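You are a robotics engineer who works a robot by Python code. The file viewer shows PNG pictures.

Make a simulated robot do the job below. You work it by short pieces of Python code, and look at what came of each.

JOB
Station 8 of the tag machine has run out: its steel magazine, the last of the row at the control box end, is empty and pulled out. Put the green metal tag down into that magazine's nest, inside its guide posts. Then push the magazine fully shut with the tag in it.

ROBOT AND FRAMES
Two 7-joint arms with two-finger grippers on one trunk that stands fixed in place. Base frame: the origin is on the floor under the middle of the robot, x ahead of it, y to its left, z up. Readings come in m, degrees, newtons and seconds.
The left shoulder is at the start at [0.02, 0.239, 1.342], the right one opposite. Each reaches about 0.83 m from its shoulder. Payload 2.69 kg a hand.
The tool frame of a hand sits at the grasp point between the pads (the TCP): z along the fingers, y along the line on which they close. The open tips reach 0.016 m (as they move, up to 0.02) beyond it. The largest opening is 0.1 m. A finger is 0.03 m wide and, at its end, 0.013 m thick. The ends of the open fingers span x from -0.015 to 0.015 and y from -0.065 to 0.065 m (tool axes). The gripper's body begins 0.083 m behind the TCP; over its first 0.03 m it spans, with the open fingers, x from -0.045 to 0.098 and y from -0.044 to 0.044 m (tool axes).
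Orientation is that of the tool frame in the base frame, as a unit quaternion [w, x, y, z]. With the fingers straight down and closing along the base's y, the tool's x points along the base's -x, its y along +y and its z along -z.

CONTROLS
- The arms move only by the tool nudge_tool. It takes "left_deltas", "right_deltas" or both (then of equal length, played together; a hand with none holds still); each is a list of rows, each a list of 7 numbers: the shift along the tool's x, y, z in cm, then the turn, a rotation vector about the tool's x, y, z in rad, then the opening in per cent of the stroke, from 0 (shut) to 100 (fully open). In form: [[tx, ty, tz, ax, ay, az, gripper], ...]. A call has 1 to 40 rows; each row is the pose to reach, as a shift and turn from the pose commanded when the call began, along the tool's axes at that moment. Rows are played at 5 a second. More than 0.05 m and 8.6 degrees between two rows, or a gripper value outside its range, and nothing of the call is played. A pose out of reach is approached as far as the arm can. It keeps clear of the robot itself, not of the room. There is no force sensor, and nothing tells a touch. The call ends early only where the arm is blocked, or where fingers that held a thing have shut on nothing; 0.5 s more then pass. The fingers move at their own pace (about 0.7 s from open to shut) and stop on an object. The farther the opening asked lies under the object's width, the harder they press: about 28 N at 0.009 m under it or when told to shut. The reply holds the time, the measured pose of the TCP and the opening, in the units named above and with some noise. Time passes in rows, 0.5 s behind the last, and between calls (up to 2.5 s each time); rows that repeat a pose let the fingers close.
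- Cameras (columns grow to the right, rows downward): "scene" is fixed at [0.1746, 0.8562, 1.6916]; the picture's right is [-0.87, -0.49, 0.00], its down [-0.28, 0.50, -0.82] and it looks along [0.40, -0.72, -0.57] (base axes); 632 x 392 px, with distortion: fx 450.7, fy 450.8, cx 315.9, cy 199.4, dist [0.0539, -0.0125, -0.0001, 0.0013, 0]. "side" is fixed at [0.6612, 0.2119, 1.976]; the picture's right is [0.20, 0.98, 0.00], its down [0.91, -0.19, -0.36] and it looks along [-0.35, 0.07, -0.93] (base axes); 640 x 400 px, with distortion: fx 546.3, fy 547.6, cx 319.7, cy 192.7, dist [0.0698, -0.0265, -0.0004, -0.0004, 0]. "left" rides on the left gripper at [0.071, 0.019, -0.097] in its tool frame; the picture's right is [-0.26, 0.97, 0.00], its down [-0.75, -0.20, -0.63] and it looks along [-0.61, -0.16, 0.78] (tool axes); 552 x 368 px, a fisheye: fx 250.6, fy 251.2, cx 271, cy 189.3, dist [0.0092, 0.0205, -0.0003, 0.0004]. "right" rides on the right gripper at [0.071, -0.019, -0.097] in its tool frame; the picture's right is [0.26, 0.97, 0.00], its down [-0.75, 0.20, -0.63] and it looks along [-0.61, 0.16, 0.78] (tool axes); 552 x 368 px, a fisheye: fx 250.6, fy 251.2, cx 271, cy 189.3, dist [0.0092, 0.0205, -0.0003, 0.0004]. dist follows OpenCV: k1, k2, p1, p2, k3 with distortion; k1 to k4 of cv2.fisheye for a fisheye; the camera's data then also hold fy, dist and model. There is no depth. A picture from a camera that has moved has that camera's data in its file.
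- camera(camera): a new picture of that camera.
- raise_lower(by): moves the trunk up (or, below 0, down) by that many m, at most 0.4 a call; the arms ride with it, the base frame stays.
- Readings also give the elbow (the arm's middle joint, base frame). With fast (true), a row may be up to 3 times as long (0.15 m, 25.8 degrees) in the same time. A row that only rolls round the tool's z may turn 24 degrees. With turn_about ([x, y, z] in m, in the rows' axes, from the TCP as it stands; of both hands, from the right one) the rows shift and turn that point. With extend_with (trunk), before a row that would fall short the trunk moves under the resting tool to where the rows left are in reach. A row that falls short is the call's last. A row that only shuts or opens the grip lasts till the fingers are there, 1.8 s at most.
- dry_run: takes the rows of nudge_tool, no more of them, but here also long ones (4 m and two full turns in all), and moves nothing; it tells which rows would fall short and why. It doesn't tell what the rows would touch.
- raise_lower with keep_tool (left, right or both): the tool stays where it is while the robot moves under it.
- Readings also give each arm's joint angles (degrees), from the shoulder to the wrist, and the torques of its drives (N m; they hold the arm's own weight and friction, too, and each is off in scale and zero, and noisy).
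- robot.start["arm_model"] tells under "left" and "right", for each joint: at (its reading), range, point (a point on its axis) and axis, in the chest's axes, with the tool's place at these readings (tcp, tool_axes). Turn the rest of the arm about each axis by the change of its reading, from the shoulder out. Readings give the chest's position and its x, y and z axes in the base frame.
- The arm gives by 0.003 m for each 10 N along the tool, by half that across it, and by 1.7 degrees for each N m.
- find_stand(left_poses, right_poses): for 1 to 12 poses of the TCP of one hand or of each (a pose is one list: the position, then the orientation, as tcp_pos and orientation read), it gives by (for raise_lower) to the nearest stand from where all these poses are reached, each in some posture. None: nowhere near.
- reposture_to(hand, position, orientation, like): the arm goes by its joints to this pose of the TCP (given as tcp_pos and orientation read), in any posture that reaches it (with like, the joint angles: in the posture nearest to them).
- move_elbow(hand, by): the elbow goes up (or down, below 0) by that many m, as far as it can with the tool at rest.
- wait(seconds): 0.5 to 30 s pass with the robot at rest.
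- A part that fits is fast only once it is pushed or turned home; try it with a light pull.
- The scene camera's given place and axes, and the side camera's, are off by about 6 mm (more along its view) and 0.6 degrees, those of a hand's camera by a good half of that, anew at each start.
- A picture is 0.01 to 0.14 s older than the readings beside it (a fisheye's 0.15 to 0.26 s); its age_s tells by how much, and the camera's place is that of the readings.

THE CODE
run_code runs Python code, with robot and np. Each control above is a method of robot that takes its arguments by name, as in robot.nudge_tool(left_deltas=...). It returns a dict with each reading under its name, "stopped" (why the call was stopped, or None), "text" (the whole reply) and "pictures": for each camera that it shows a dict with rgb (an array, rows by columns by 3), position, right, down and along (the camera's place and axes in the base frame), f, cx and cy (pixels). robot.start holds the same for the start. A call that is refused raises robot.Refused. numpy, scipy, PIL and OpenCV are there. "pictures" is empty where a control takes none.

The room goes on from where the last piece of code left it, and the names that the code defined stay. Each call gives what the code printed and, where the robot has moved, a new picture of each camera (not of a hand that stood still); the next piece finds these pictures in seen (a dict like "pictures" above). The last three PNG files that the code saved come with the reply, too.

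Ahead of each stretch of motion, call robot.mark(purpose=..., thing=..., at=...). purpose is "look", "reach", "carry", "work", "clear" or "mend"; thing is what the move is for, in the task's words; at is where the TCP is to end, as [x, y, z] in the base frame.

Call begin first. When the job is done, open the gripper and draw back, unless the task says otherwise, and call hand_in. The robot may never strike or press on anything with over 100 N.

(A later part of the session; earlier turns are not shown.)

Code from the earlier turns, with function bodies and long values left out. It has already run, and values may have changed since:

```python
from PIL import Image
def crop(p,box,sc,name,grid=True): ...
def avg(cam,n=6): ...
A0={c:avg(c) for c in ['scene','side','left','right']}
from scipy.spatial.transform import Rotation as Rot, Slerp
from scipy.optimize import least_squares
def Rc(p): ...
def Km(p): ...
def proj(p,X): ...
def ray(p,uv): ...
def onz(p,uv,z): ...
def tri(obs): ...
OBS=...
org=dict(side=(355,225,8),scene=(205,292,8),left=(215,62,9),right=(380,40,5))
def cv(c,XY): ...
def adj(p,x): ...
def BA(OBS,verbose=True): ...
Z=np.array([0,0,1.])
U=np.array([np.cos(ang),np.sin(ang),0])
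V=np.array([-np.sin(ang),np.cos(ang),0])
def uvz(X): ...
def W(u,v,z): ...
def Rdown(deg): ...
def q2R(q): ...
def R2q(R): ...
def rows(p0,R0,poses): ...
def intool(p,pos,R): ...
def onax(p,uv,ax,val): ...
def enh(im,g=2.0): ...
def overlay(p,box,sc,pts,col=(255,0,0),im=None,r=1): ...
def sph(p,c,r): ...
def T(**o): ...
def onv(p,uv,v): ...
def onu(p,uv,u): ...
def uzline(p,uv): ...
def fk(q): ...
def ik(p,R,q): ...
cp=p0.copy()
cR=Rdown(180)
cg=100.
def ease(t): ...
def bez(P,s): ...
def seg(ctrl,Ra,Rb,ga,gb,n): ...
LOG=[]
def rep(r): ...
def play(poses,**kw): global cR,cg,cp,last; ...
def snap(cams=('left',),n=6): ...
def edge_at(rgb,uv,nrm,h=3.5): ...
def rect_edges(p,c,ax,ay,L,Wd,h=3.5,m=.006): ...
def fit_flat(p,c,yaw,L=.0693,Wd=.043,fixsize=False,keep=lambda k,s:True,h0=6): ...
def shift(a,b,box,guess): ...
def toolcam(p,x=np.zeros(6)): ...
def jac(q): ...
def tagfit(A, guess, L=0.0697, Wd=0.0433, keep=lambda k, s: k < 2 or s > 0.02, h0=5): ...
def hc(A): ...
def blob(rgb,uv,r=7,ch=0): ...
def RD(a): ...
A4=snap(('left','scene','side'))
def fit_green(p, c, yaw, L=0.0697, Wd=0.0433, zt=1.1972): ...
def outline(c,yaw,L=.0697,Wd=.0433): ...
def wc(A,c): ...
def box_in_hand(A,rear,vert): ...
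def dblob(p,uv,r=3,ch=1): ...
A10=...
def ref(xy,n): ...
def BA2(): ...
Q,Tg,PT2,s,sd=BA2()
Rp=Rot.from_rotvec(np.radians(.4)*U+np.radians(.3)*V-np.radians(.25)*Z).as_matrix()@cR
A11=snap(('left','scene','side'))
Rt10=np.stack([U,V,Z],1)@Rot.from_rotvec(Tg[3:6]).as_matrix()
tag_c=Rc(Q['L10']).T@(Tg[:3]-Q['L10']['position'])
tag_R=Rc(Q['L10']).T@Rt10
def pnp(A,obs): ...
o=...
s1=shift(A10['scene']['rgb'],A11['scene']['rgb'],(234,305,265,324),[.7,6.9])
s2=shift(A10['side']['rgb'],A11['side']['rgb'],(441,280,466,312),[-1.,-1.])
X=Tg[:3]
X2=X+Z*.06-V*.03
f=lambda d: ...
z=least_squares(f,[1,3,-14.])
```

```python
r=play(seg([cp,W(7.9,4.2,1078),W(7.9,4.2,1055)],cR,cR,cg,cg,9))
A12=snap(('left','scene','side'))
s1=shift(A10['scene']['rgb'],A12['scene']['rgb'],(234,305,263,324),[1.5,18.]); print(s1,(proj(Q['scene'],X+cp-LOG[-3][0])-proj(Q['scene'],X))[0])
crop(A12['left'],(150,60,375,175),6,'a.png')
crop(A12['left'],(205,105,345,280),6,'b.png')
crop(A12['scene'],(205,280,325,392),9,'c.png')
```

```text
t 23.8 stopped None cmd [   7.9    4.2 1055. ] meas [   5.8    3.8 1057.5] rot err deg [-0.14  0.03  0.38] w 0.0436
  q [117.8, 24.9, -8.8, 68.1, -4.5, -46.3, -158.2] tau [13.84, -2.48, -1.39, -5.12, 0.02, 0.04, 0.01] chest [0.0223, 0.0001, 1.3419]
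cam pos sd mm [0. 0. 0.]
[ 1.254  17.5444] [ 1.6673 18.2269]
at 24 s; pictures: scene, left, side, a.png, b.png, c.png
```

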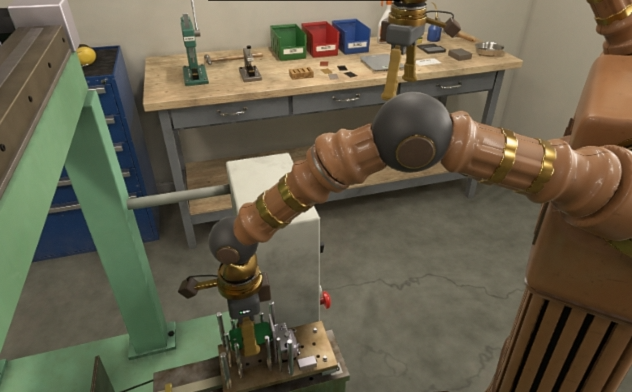

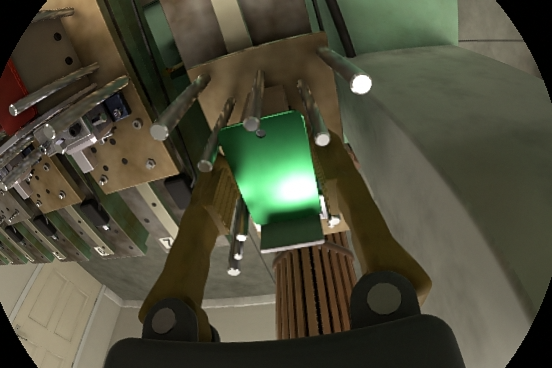

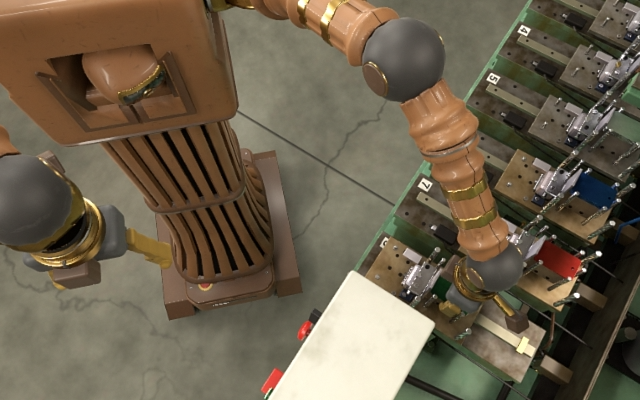

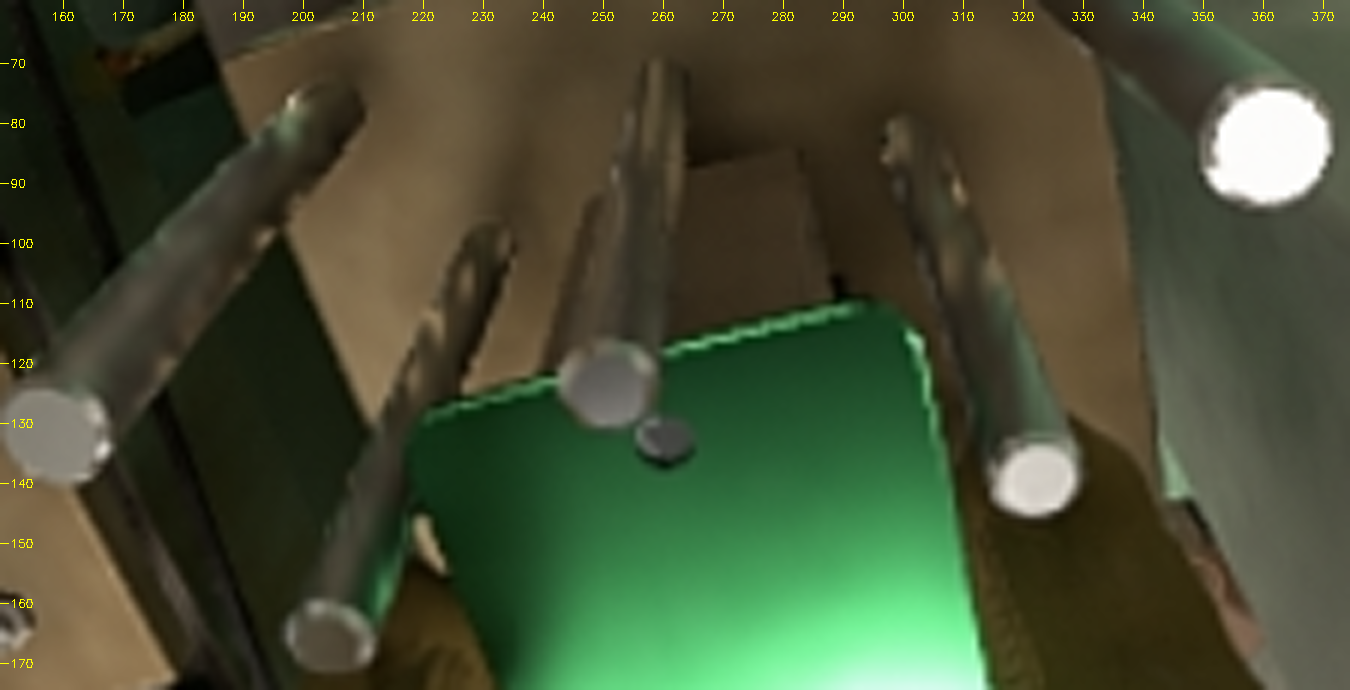

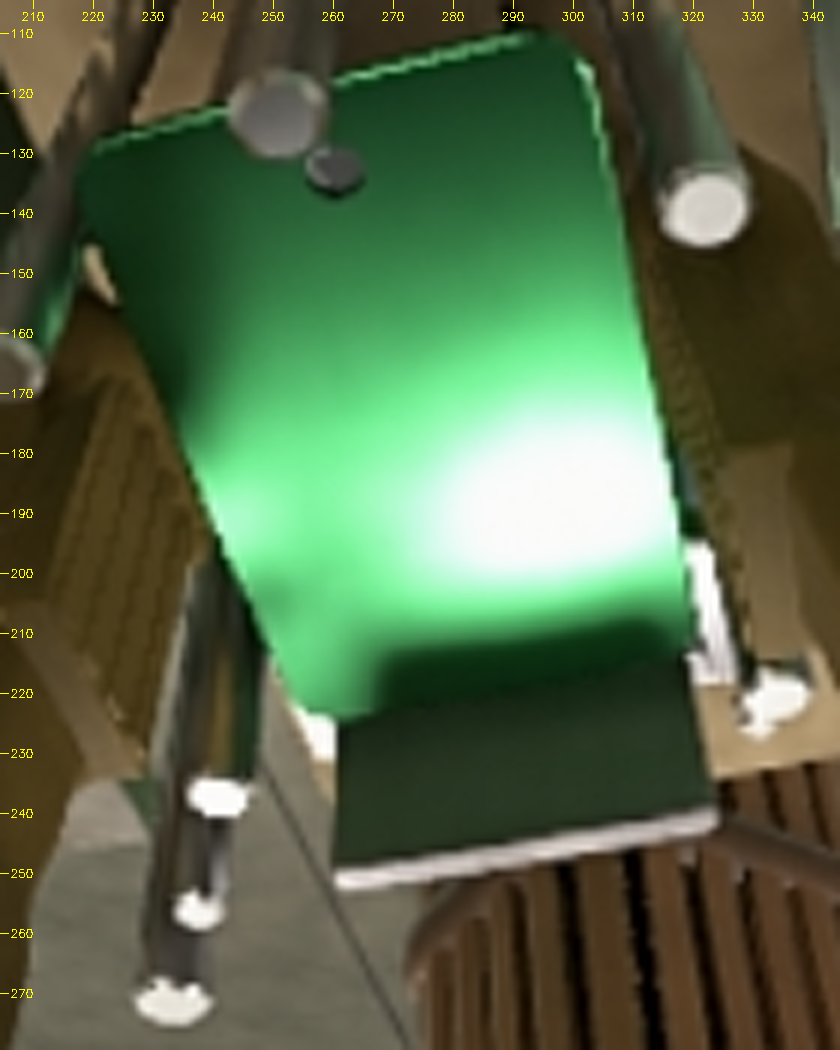

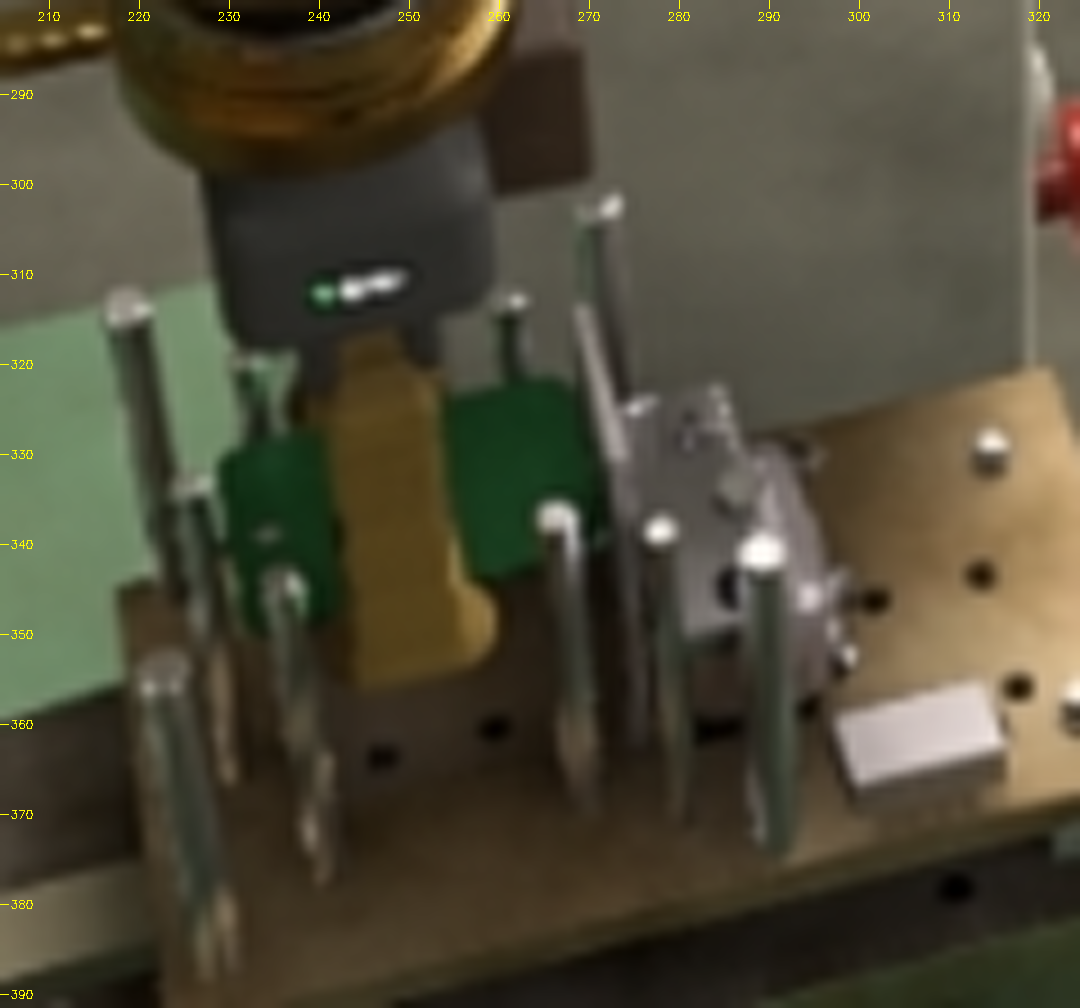

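```python
org.update(a12=(150,60,6),b12=(205,105,6))
o={k:cv('a12',xy) for k,xy in dict(E=(56,434),D=(330,636),F=(608,383),G=(1034,477),H=(1267,145)).items()}
o.update({k:cv('b12',xy) for k,xy in dict(B=(200,910),A=(173,1002),C=(219,797)).items()})
q12=pnp(A12,o)
a=crop(A0['side'],(380,245,450,310),9,None); b=crop(A0['scene'],(268,312,338,377),9,None)
c=crop(A0['right'],(400,80,470,145),9,None); d=crop(A0['left'],(220,70,290,135),9,None)
Image.fromarray(np.vstack([np.hstack([a,b]),np.hstack([c,d])])).save('a.png')
crop(A10['left'],(20,40,215,250),5,'b.png')
crop(A4['left'],(40,0,240,130),6,'c.png')
```

```text
res [-0.3 -1.8 -0.5  2.9  0.2  0.1  0.5 -1.2 -0.7  0.9 -1.   0.8  0.9  0.8  1.1 -1.9]
tag [  -1.6    3.1 1047.5] [-0.3631 -0.2033 -0.3069]
at 24 s; pictures: a.png, b.png, c.png
```

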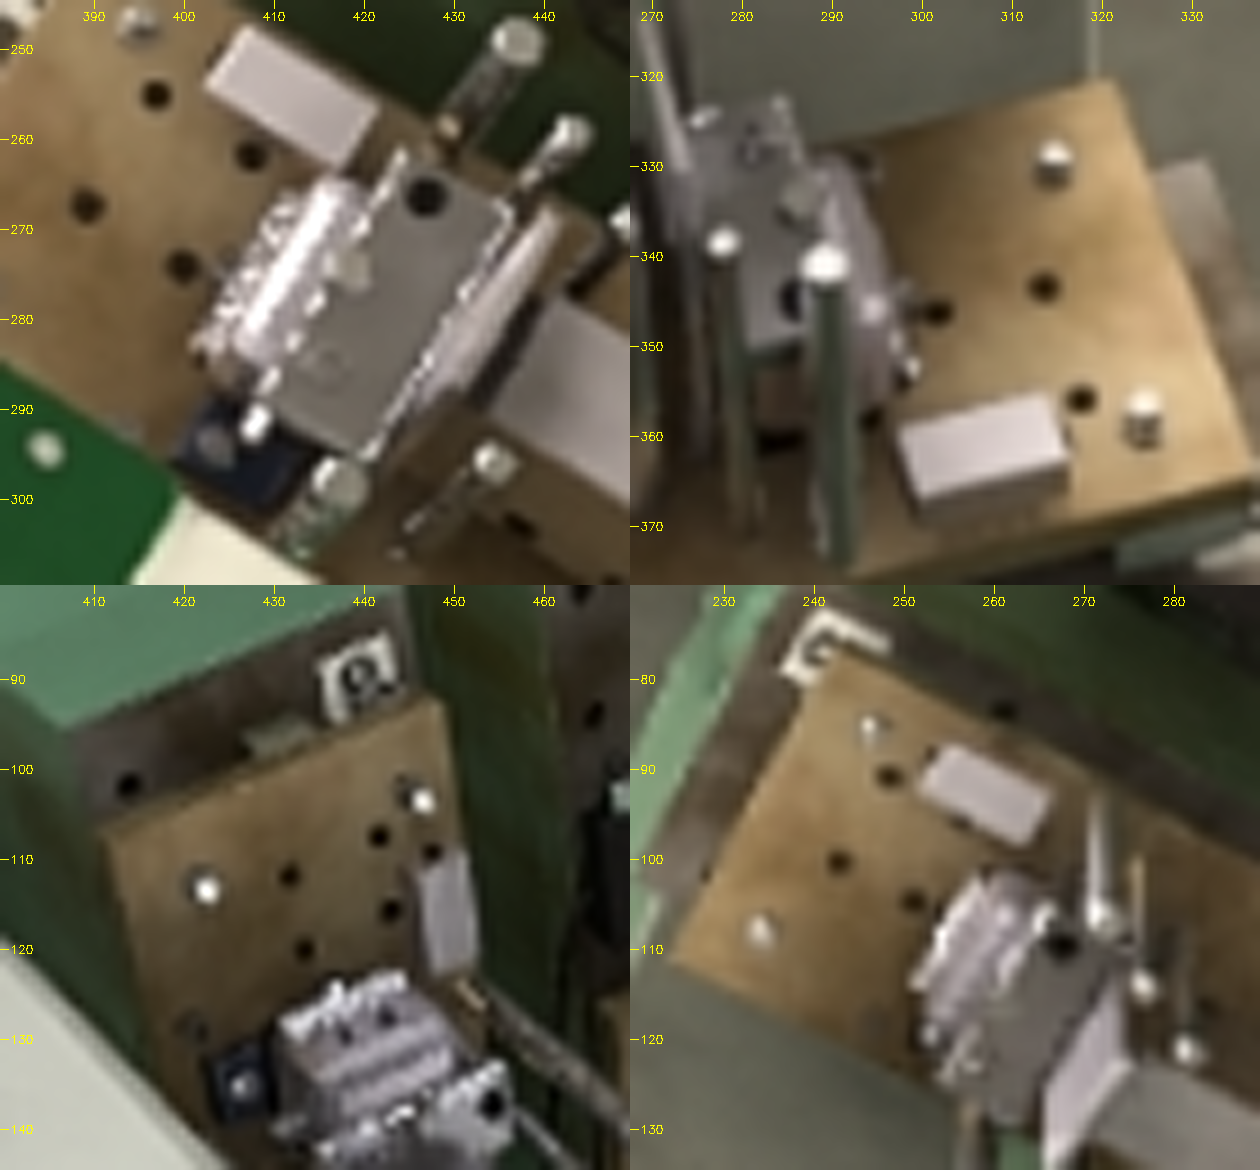

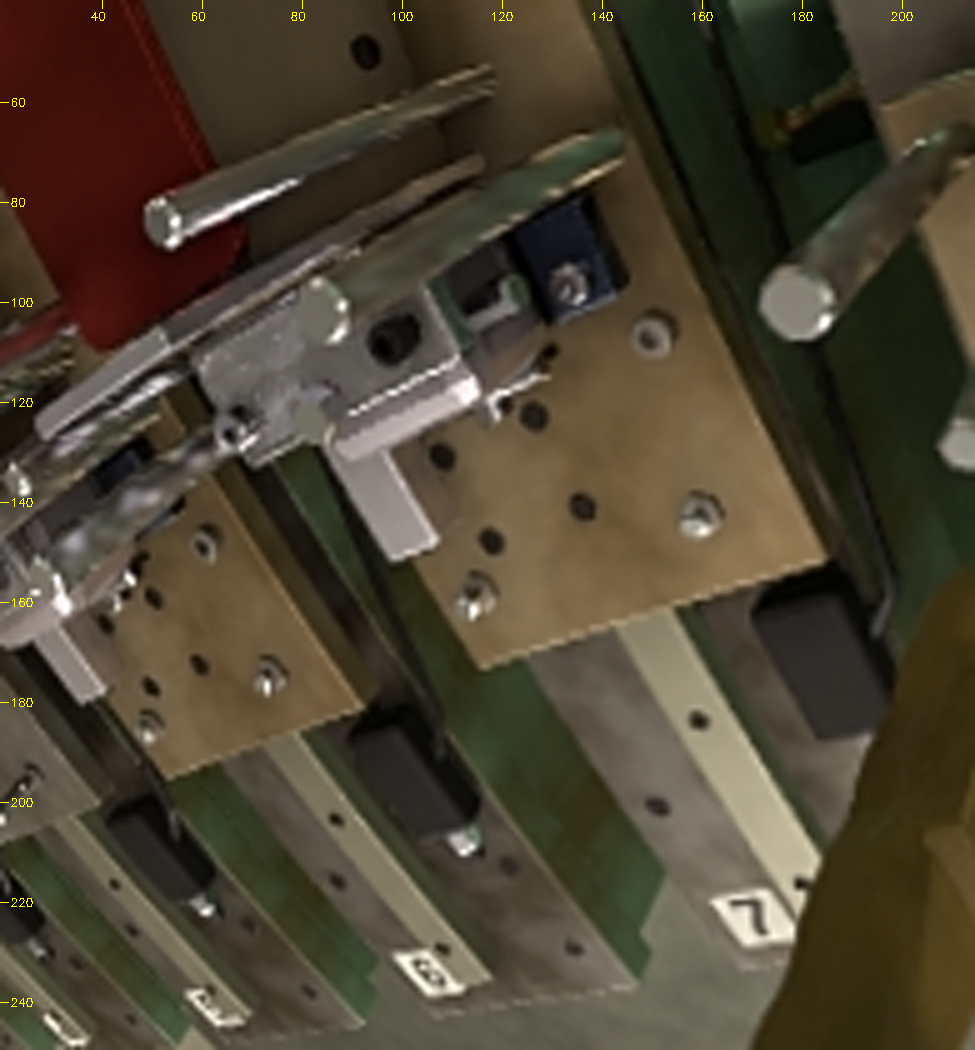

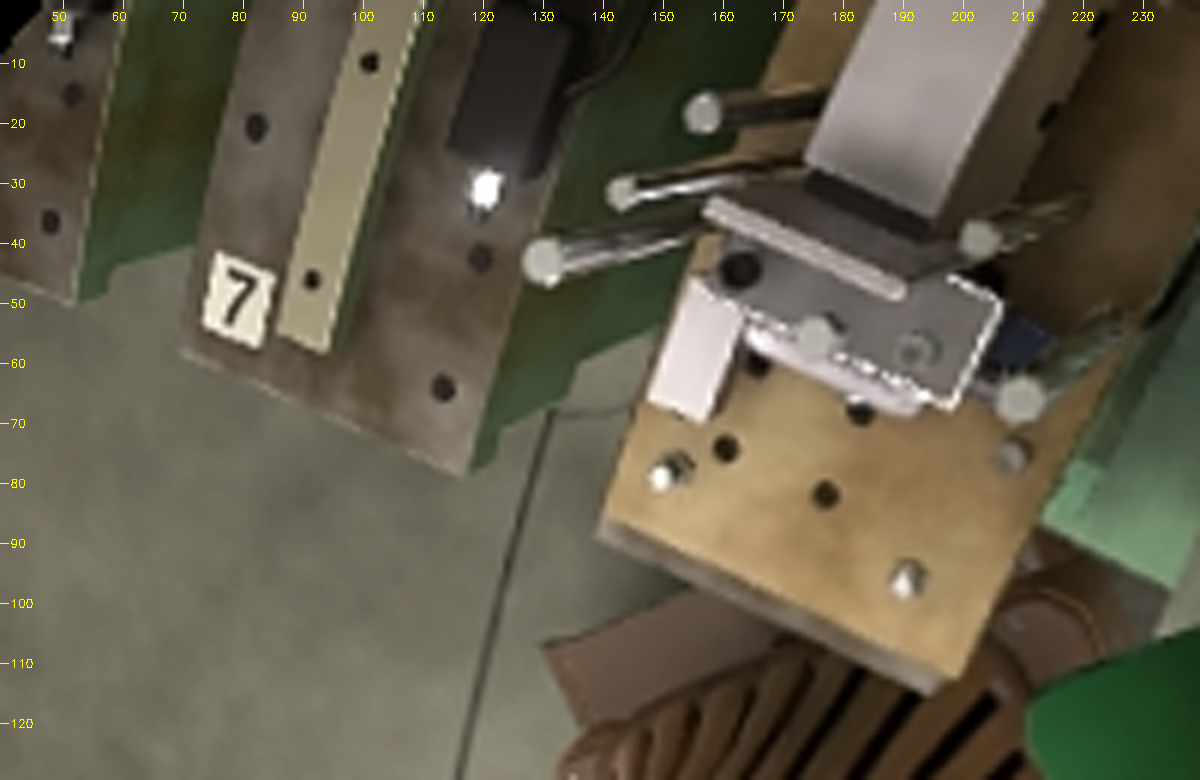

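```python
q4=adj(A4['left'],s.x[12:18])
def px(xy,x0,y0,sc): return (x0+xy[0]/sc-.5,y0+xy[1]/sc-.5)
for n,a,b,c in [('rail hole',(699,720),(370,63),(493,100)),('base hole',(657,807),(256,127),(471,17)),('switch front inner top',(820,741),(447,147),(437,136))]:
    X_,e=tri([(Q['L10'],px(a,20,40,5)),(q4,px(b,40,0,6)),(Q['side'],px(c,330,190,4))]); print(n,uvz(X_),e)
print('plate front corner underside',uvz(onv(Q['scene'],cv('scene',(1060,600)),53.4)))
from scipy.interpolate import CubicSpline, PchipInterpolator
def spline(pts,n):
    pts=np.array(pts); d=np.r_[0,np.cumsum(np.linalg.norm(np.diff(pts,axis=0),axis=1))]; f=PchipInterpolator(d/d[-1],pts)
    return [f(ease(i/n)) for i in range(1,n+1)]
path=spline([cp,W(7.9,4.2,1080),W(0,4.2,1100),W(-30,4.2,1110),W(-90,4.2,1100),W(-150,4,1055),W(-171,4,1010),W(-171,4,987)],17)
ps=[(cp,cR,48),(cp,cR,56),(cp,cR,56)]+[(p,cR,float(np.interp(i,[4,12],[56,8]))) for i,p in enumerate(path)]
for p,R,g in ps: print(uvz(p),round(g),end=' | ')
dr=robot.dry_run(left_deltas=rows(cp,cR,ps+[(W(-30,4,984),cR,8)]))['text']; print(dr)
if dr.startswith('every'):
    robot.mark(purpose='clear',thing='green metal tag',at=list(cp))
    r=play(ps[:2])
    robot.mark(purpose='reach',thing="station 8's magazine",at=list(ps[-1][0]))
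    r=play(ps[3:])
    A13=snap(('left','scene','side'))
    crop(A13['left'],(130,20,420,260),4,'a.png')
    crop(A13['side'],(355,225,505,350),8,'b.png')
    crop(A13['scene'],(205,280,375,392),7,'c.png')
```

```text
rail hole [-64.  163.8 958.4] [[-0.5, -1.3], [-0.9, 2.3], [0.9, 0.6]]
base hole [-93.5 200.9 948.9] [[-0.6, -1.5], [-0.9, 2.6], [1.0, 0.6]]
switch front inner top [-77.3 132.7 960.3] [[-0.3, -1.5], [-0.7, 2.8], [1.4, 0.4]]
plate front corner underside [-144.8   53.4  968.9]
[   7.9    4.2 1055. ] 48 | [   7.9    4.2 1055. ] 56 | [   7.9    4.2 1055. ] 56 | [   7.9    4.2 1058. ] 56 | [   7.9    4.2 1066.2] 56 | [   7.9    4.2 1078.7] 56 | [   3.3    4.2 1095.5] 56 | [ -10.6    4.2 1106. ] 56 | [ -33.7    4.2 1109.9] 50 | [ -57.8    4.2 1107.4] 44 | [ -82.4    4.2 1102.1] 38 | [-105.2    4.2 1093.7] 32 | [-126.9    4.1 1079.1] 26 | [-144.5    4.  1061.8] 20 | [-157.3    4.  1044.7] 14 | [-167.3    4.  1026.6] 8 | [-171.     4.  1010.6] 8 | [-171.     4.   998.2] 8 | [-171.     4.   989.9] 8 | [-171.    4.  987.] 8 | every row is in reach
t 24.9 stopped None cmd [   7.9    4.2 1055. ] meas [   4.7    3.2 1055.8] rot err deg [-0.26 -0.27  0.28] w 0.0563
  q [117.7, 25.1, -8.7, 68.1, -4.5, -46.4, -158.4] tau [14.84, -3.23, -1.05, -5.48, 0.13, 0.16, 0.07] chest [0.0226, 0.0005, 1.3419]
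t 28.7 stopped None cmd [-171.    4.  987.] meas [-174.4    3.   987.6] rot err deg [-0.09 -0.08  0.13] w 0.0075
  q [122.8, 14.4, -8.5, 109.9, -2.5, -11.0, -149.2] tau [12.78, -2.06, -1.49, -2.09, 0.06, 0.17, 0.01] chest [0.0226, 0.0006, 1.3416]
cam pos sd mm [0. 0. 0.]
at 29 s; pictures: scene, left, side, a.png, b.png, c.png
```

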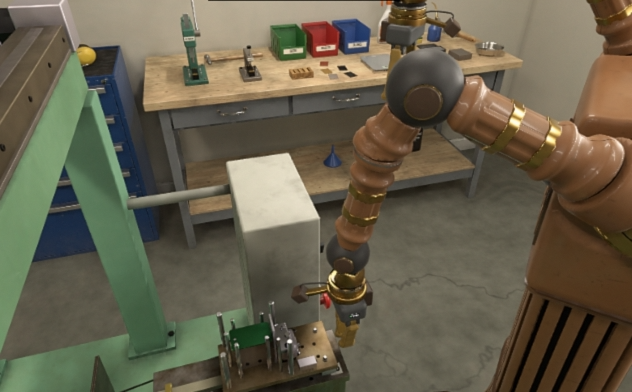

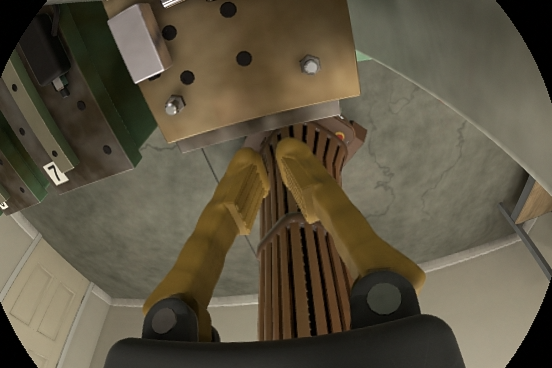

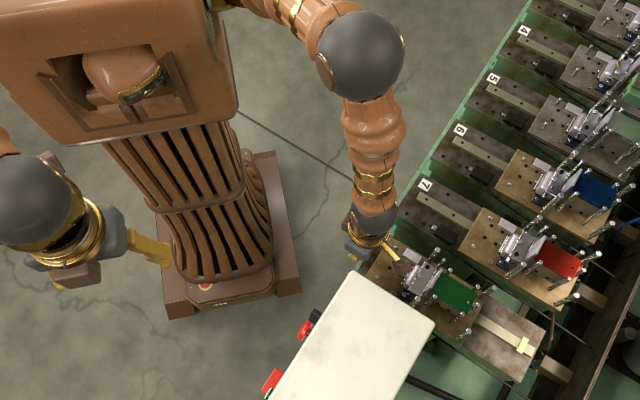

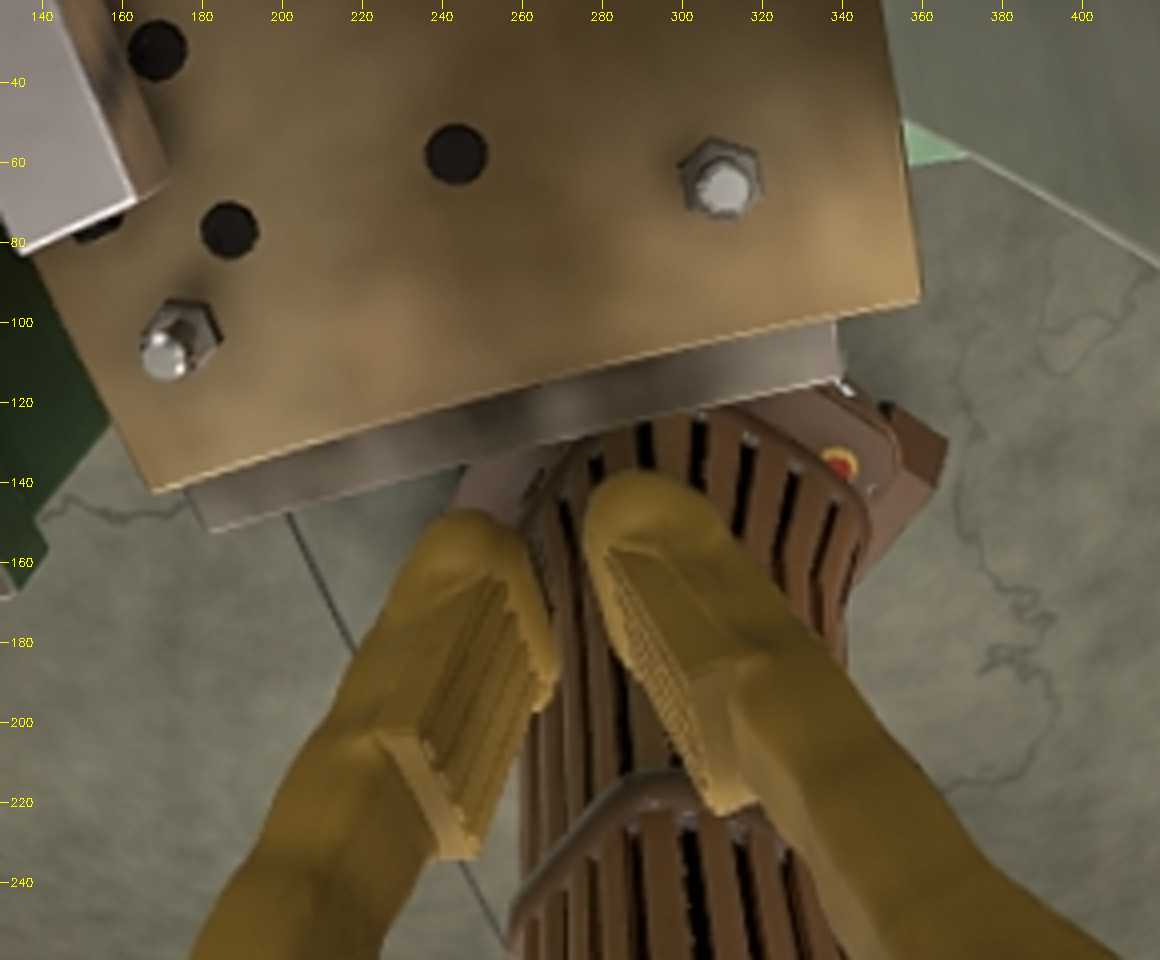

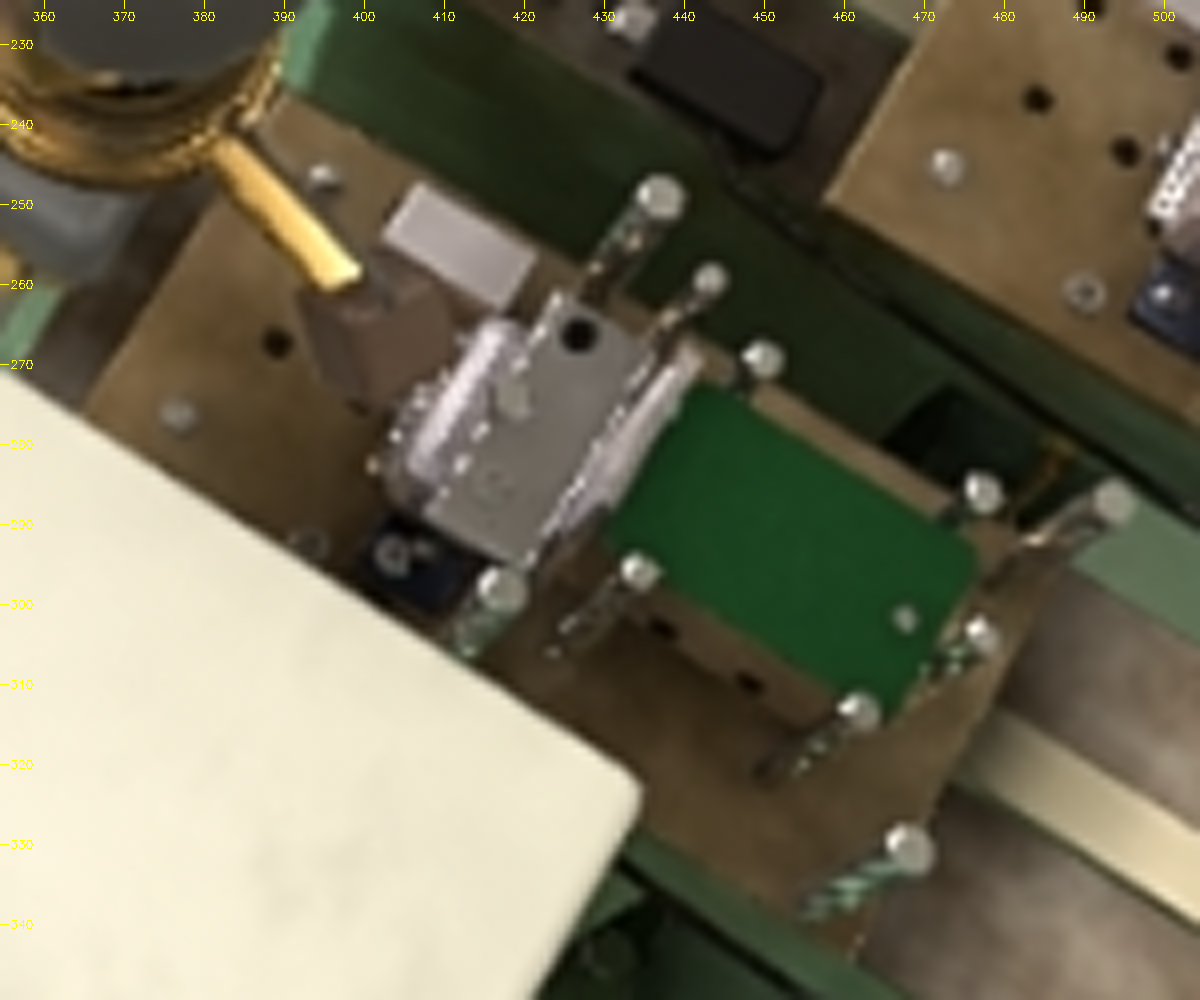

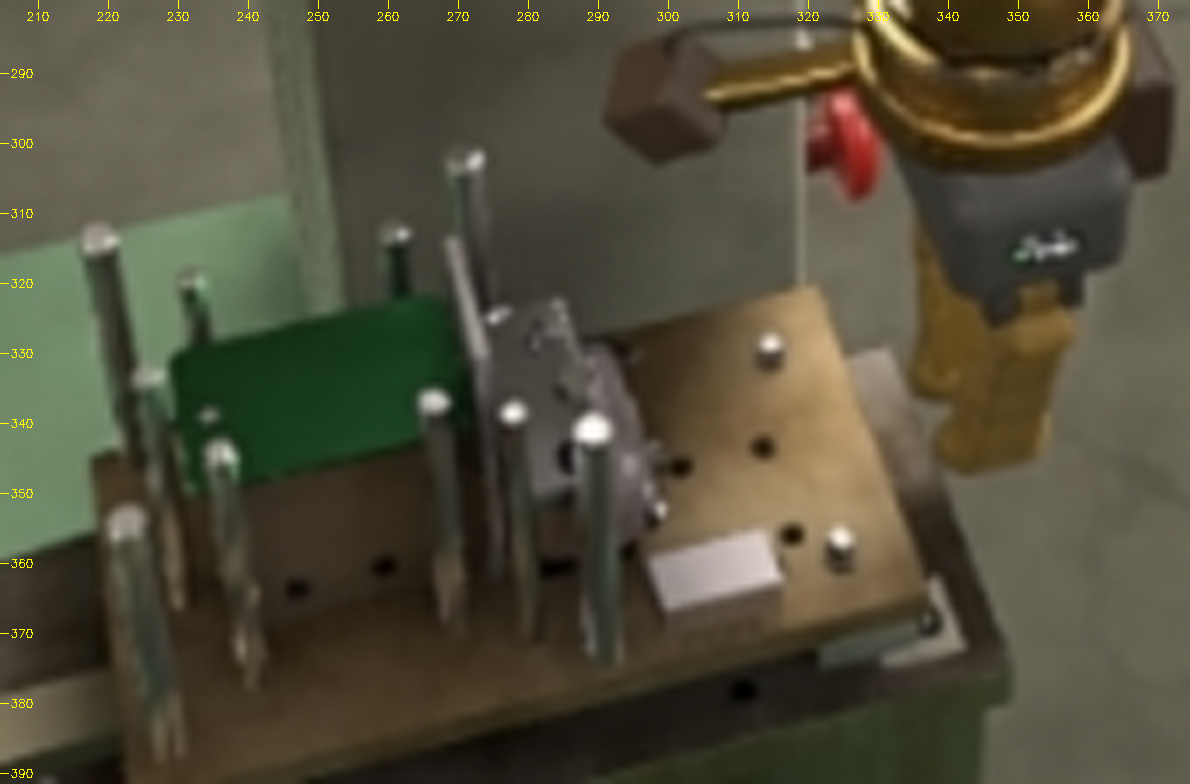

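```python
org.update(a13=(130,20,4),c13=(205,280,7))
o={k:cv('a13',xy) for k,xy in dict(h1=(456,154),h2=(229,230),h4=(157,50),pFL=(153,493),pFR=(922,299)).items()}
q13=pnp(A13,o)
for a,b in [((468,553),(957,445)),((641,522),(936,380))]:
    X_,e=tri([(q13,cv('a13',a)),(Q['scene'],cv('c13',b))]); print('ball',uvz(X_),e)
Rt=Rc(q13)@Rc(toolcam(A13['left'],s.x[12:18])).T; print('tcp',uvz(q13['position']-Rt@toolcam(A13['left'],s.x[12:18])['position']))
# shut position from the other stations and the stop, in the side camera
for n,uv in [('8',cv('side',(277,343))),('7',px((223,687),440,100,5)),('6',px((399,383),440,100,5)),('5',px((562,102),440,100,5))]:
    uv=blob(A0['side']['rgb'],uv,3,0); print(n,uv,uvz(onz(Q['side'],uv,.9765)))
print('plate rear',uvz(onz(Q['L10'],px((188,165),150,20,4),.9765)),uvz(onz(Q['L10'],px((645,40),150,20,4),.9765)))
print('stop',[(uvz(a),b) for a,b in [tri([(Q['side'],px((770,620),330,190,4)),(Q['left'],cv('left',(1058,727)))])]])
```

```text
res [ 0.1 -0.4 -1.  -0.3  0.9 -0.7  0.4  1.2 -0.4  0.5]
tag [-178.8    2.7  981.7] [-0.3436 -0.1693 -0.3382]
ball [-165.6   14.4  977.9] [[0.1, 0.2], [-0.1, 0.1]]
ball [-167.6   -8.6  976.2] [[-0.1, -0.2], [0.1, -0.1]]
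tcp [-173.2    2.8  993.1]
8 [389.2116 267.4814] [-115.5   -0.3  976.5]
7 [484.1868 237.0151] [  4.  148.6 976.5]
6 [519.2571 176.1943] [  4.3 297.7 976.5]
5 [551.9189 119.9648] [  4.5 446.5 976.5]
plate rear [ 57.6  51.8 976.5] [ 57.7 -48.4 976.5]
stop [(array([149.8,  12.8, 965.5]), [[0.5, 0.1], [-0.3, -0.1]])]
at 29 s; pictures: none, as the robot has not moved
```

```python
path=spline([cp,W(-167,4,982.5),W(-160,4,981.5),W(-100,4,981.5),W(-33.5,4,981.5)],20)
ps=[(p,cR,cg) for p in path]
dr=robot.dry_run(left_deltas=rows(cp,cR,ps))['text']; print(dr)
if dr.startswith('every'):
    robot.mark(purpose='work',thing="station 8's magazine: push it shut",at=list(ps[-1][0]))
    r=play(ps)
    A14=snap(('left','scene','side','right'))
    crop(A14['left'],(0,0,420,260),3,'a.png')
    crop(A14['side'],(420,200,630,400),5,'b.png')
    crop(A14['scene'],(130,280,330,392),6,'c.png')
```

```text
every row is in reach
t 33.0 stopped None cmd [-33.5   4.  981.5] meas [-40.4   2.1 982.7] rot err deg [-0.11 -0.34  0.02] w 0.0075
  q [112.2, 23.8, -6.8, 76.2, -4.0, -33.8, -156.4] tau [16.44, -2.72, -1.73, -8.65, -0.09, 1.38, 0.03] chest [0.0223, -0.0003, 1.3409]
cam pos sd mm [0. 0. 0.]
at 33 s; pictures: scene, left, side, a.png, b.png, c.png
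```

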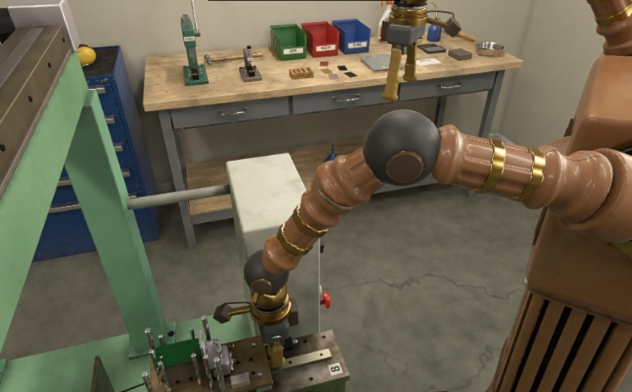

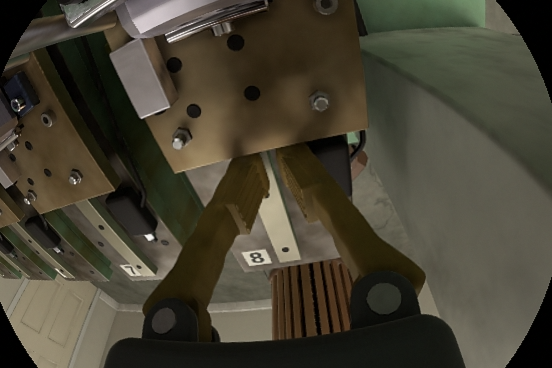

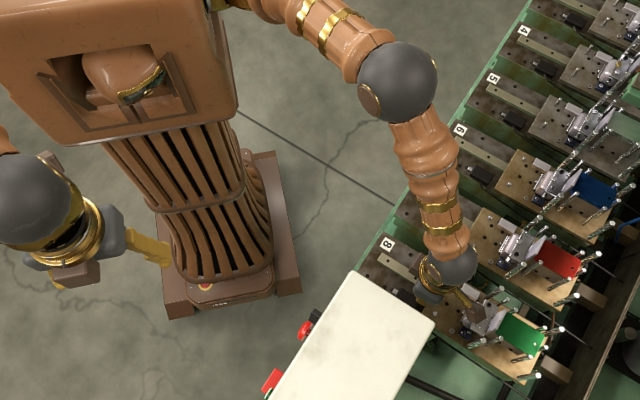

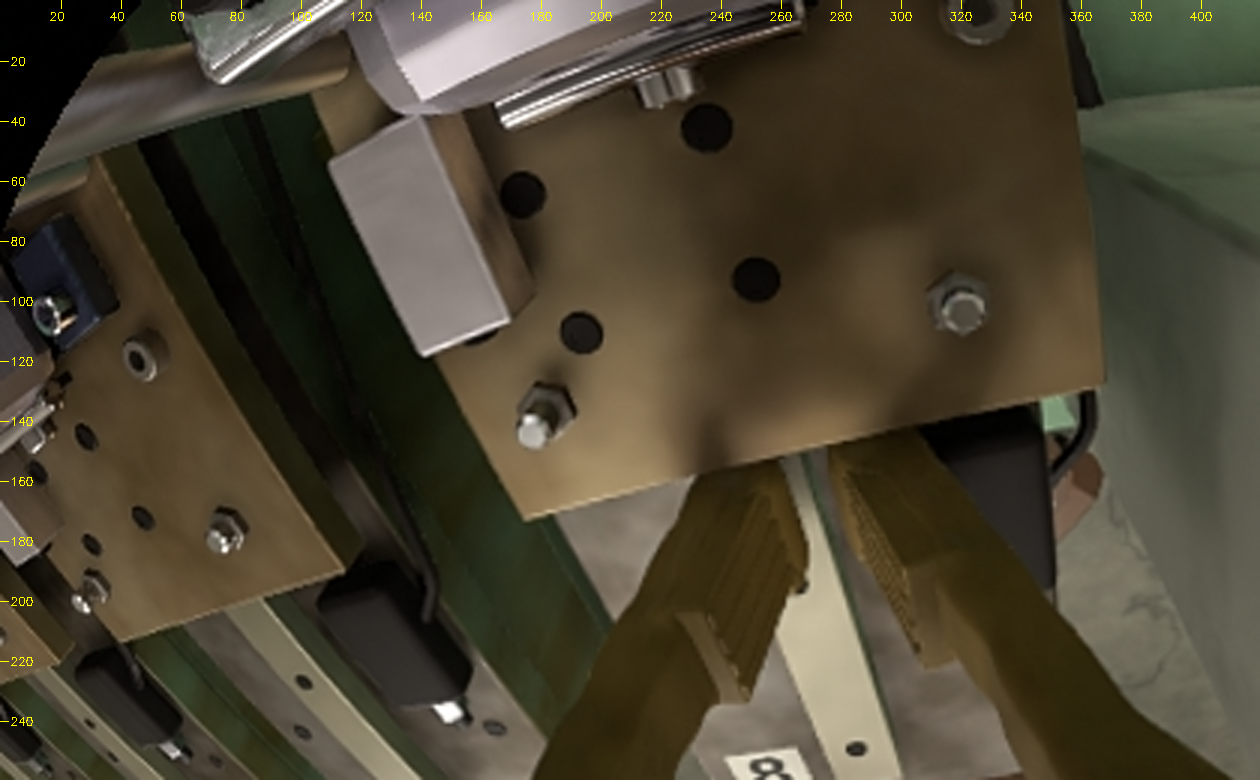

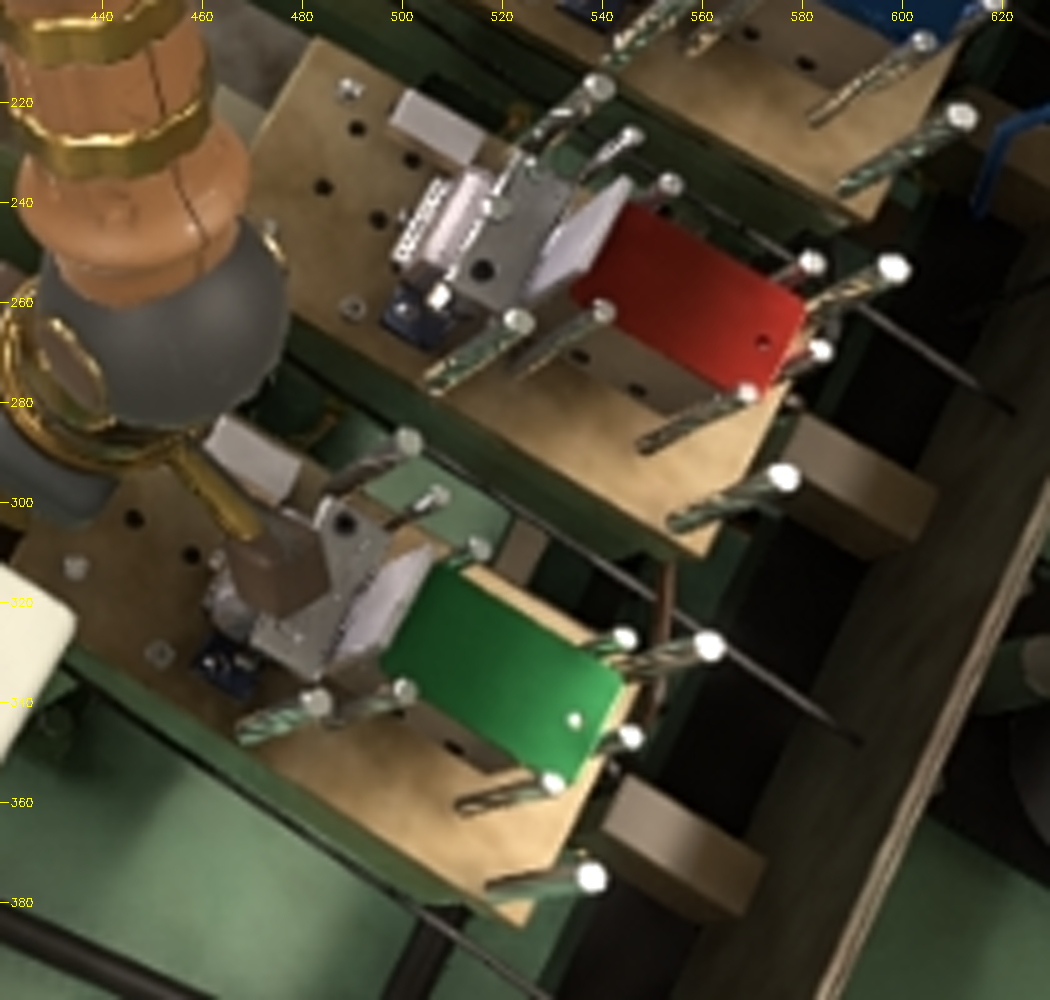

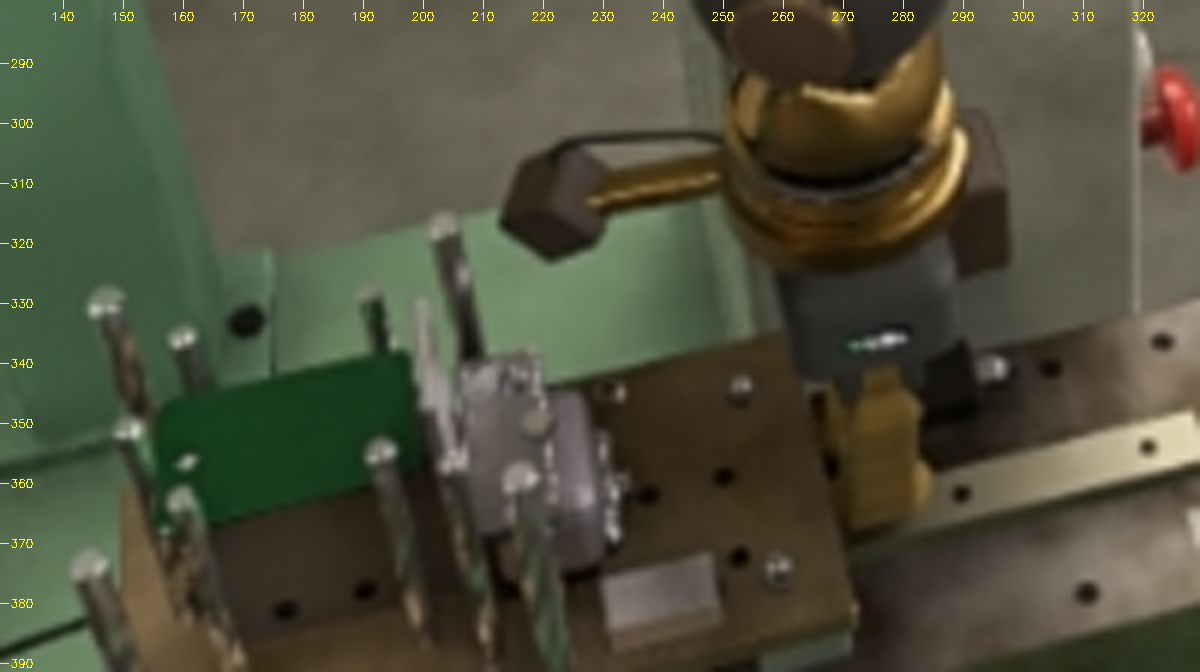

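```python
def magpos(A):
    for k,g in [('h1',proj(Q['side'],PT2['h1']+U*.118)[0]),('h3',proj(Q['side'],PT2['h3']+U*.118)[0])]:
        uv=blob(A['side']['rgb'],g,3,0); uv0=blob(A0['side']['rgb'],OBS[k]['side'],3,0); print('side',k,uvz(onz(Q['side'],uv,.9765)),'moved',uvz(onz(Q['side'],uv,.9765))[0]-uvz(onz(Q['side'],uv0,.9765))[0])
    for k in ['h1','h2','h3']:
        uv=blob(A['scene']['rgb'],proj(Q['scene'],PT2[k]+U*.118)[0],3,0); uv0=blob(A0['scene']['rgb'],OBS[k]['scene'],3,0); print('scene',k,uvz(onz(Q['scene'],uv,.9765)),'moved',uvz(onz(Q['scene'],uv,.9765))[0]-uvz(onz(Q['scene'],uv0,.9765))[0])
magpos(A14)
q=adj(A14['left'],s.x[12:18])
for n,xy in dict(p8R=(1105,384),p8L=(527,521),p7R=(344,569),p7L=(122,642),p6R=(56,664),h1=(756,279),h2=(581,332),h71=(142,517),h72=(92,545)).items(): print(n,uvz(onz(q,px(xy,0,0,3),.9735)))
J=jac(np.array(last['left_joint angles'])); print(J@U,J@Z)
```

```text
side h1 [  3.7  -0.4 976.5] moved 119.2
side h3 [ 27.1  -0.7 976.5] moved 118.9
scene h1 [  3.9  -0.1 976.5] moved 119.60000000000001
scene h2 [  4.3  28.4 976.5] moved 119.89999999999999
scene h3 [ 27.2  -0.5 976.5] moved 118.60000000000001
p8R [-26.3 -48.6 973.5]
p8L [-27.   54.6 973.5]
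p7R [-25.9 102.3 973.5]
p7L [-26.4 204.3 973.5]
p6R [-26.3 255.2 973.5]
h1 [  3.1   0.8 973.5]
h2 [  3.1  29.1 973.5]
h71 [  3.5 152.1 973.5]
h72 [  3.1 180.2 973.5]
[ 0.2483  0.0749 -0.1731 -0.4105 -0.0458  0.1877  0.0001] [ 0.4619 -0.0771  0.0138 -0.1919  0.0004  0.001   0.    ]
at 33 s; pictures: none, as the robot has not moved
```

```python
robot.mark(purpose='work',thing="station 8's magazine: press it home",at=list(cp+U*.002))
r=play(seg([cp,cp+U*.002],cR,cR,cg,cg,2))
A15=snap(('left','scene','side')); magpos(A15)
print('side shift px',shift(A14['side']['rgb'],A15['side']['rgb'],(500,325,542,362),[.1,.1]),'scene',shift(A14['scene']['rgb'],A15['scene']['rgb'],(160,345,245,385),[.1,.1]))
```

```text
t 33.8 stopped None cmd [-31.5   4.  981.5] meas [-40.3   2.1 982.7] rot err deg [-0.13 -0.59  0.13] w 0.0075
  q [111.9, 23.9, -6.6, 75.6, -4.0, -34.3, -156.4] tau [16.47, -2.7, -1.96, -9.95, -0.16, 2.06, 0.02] chest [0.0214, -0.0012, 1.3407]
cam pos sd mm [0. 0. 0.]
side h1 [  3.7  -0.4 976.5] moved 119.2
side h3 [ 27.1  -0.7 976.5] moved 118.9
scene h1 [  3.9  -0.1 976.5] moved 119.60000000000001
scene h2 [  4.3  28.3 976.5] moved 119.89999999999999
scene h3 [ 27.3  -0.5 976.5] moved 118.7
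side shift px [-0.0004  0.0014] scene [ 0.0003 -0.001 ]
at 34 s; pictures: scene, side
```

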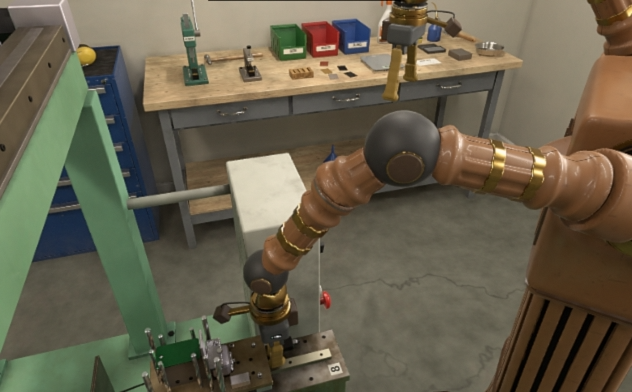

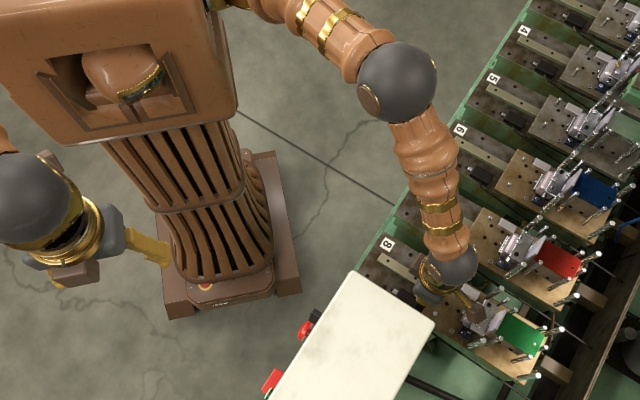

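```python
goal=W(-150,45,1160)
ps=seg([cp,W(-70,4,983),W(-110,15,1070),goal],cR,cR,cg,cg,12)
ps=[(p,R,float(np.interp(i,[4,11],[8,100]))) for i,(p,R,g) in enumerate(ps)]
dr=robot.dry_run(left_deltas=rows(cp,cR,ps))['text']; print(dr)
if dr.startswith('every'):
    robot.mark(purpose='clear',thing="station 8's magazine",at=list(goal))
    r=play(ps)
    A16=snap(('left','scene','side','right')); magpos(A16)
    print('shift px',shift(A15['side']['rgb'],A16['side']['rgb'],(500,325,542,362),[.1,.1]))
    print('tag hole',[(uvz(a),b) for a,b in [tri([(Q['side'],blob(A16['side']['rgb'],(534.4,343.5),3,0)),(Q['scene'],blob(A16['scene']['rgb'],(160.7,356.5),2,0))])]])
    crop(A16['side'],(400,190,630,400),5,'a.png')
    crop(A16['scene'],(130,280,350,392),6,'b.png')
    Image.fromarray(np.hstack([crop(A['right'],(280,70,460,240),4,None) for A in (A0,A16)])).save('c.png')
```

```text
every row is in reach
t 36.6 stopped None cmd [-150.   45. 1160.] meas [-152.7   45.2 1161.4] rot err deg [-0.26 -0.27  0.23] w 0.1001
  q [153.3, 16.0, -18.3, 115.9, -9.3, -33.3, -151.1] tau [10.32, -4.36, -1.01, -4.94, 0.1, 0.02, 0.02] chest [0.0224, 0.0007, 1.3409]
cam pos sd mm [0. 0. 0.]
side h1 [  3.7  -0.5 976.5] moved 119.2
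side h3 [ 27.1  -0.7 976.5] moved 118.9
scene h1 [  3.9  -0.2 976.5] moved 119.60000000000001
scene h2 [  4.2  28.2 976.5] moved 119.8
scene h3 [ 27.3  -0.3 976.5] moved 118.7
shift px [0.0001 0.    ]
tag hole [(array([ 147. ,    2.4, 1043.7]), [[0.1, 0.1], [0.2, -0.0]])]
at 37 s; pictures: scene, left, side, a.png, b.png, c.png
```

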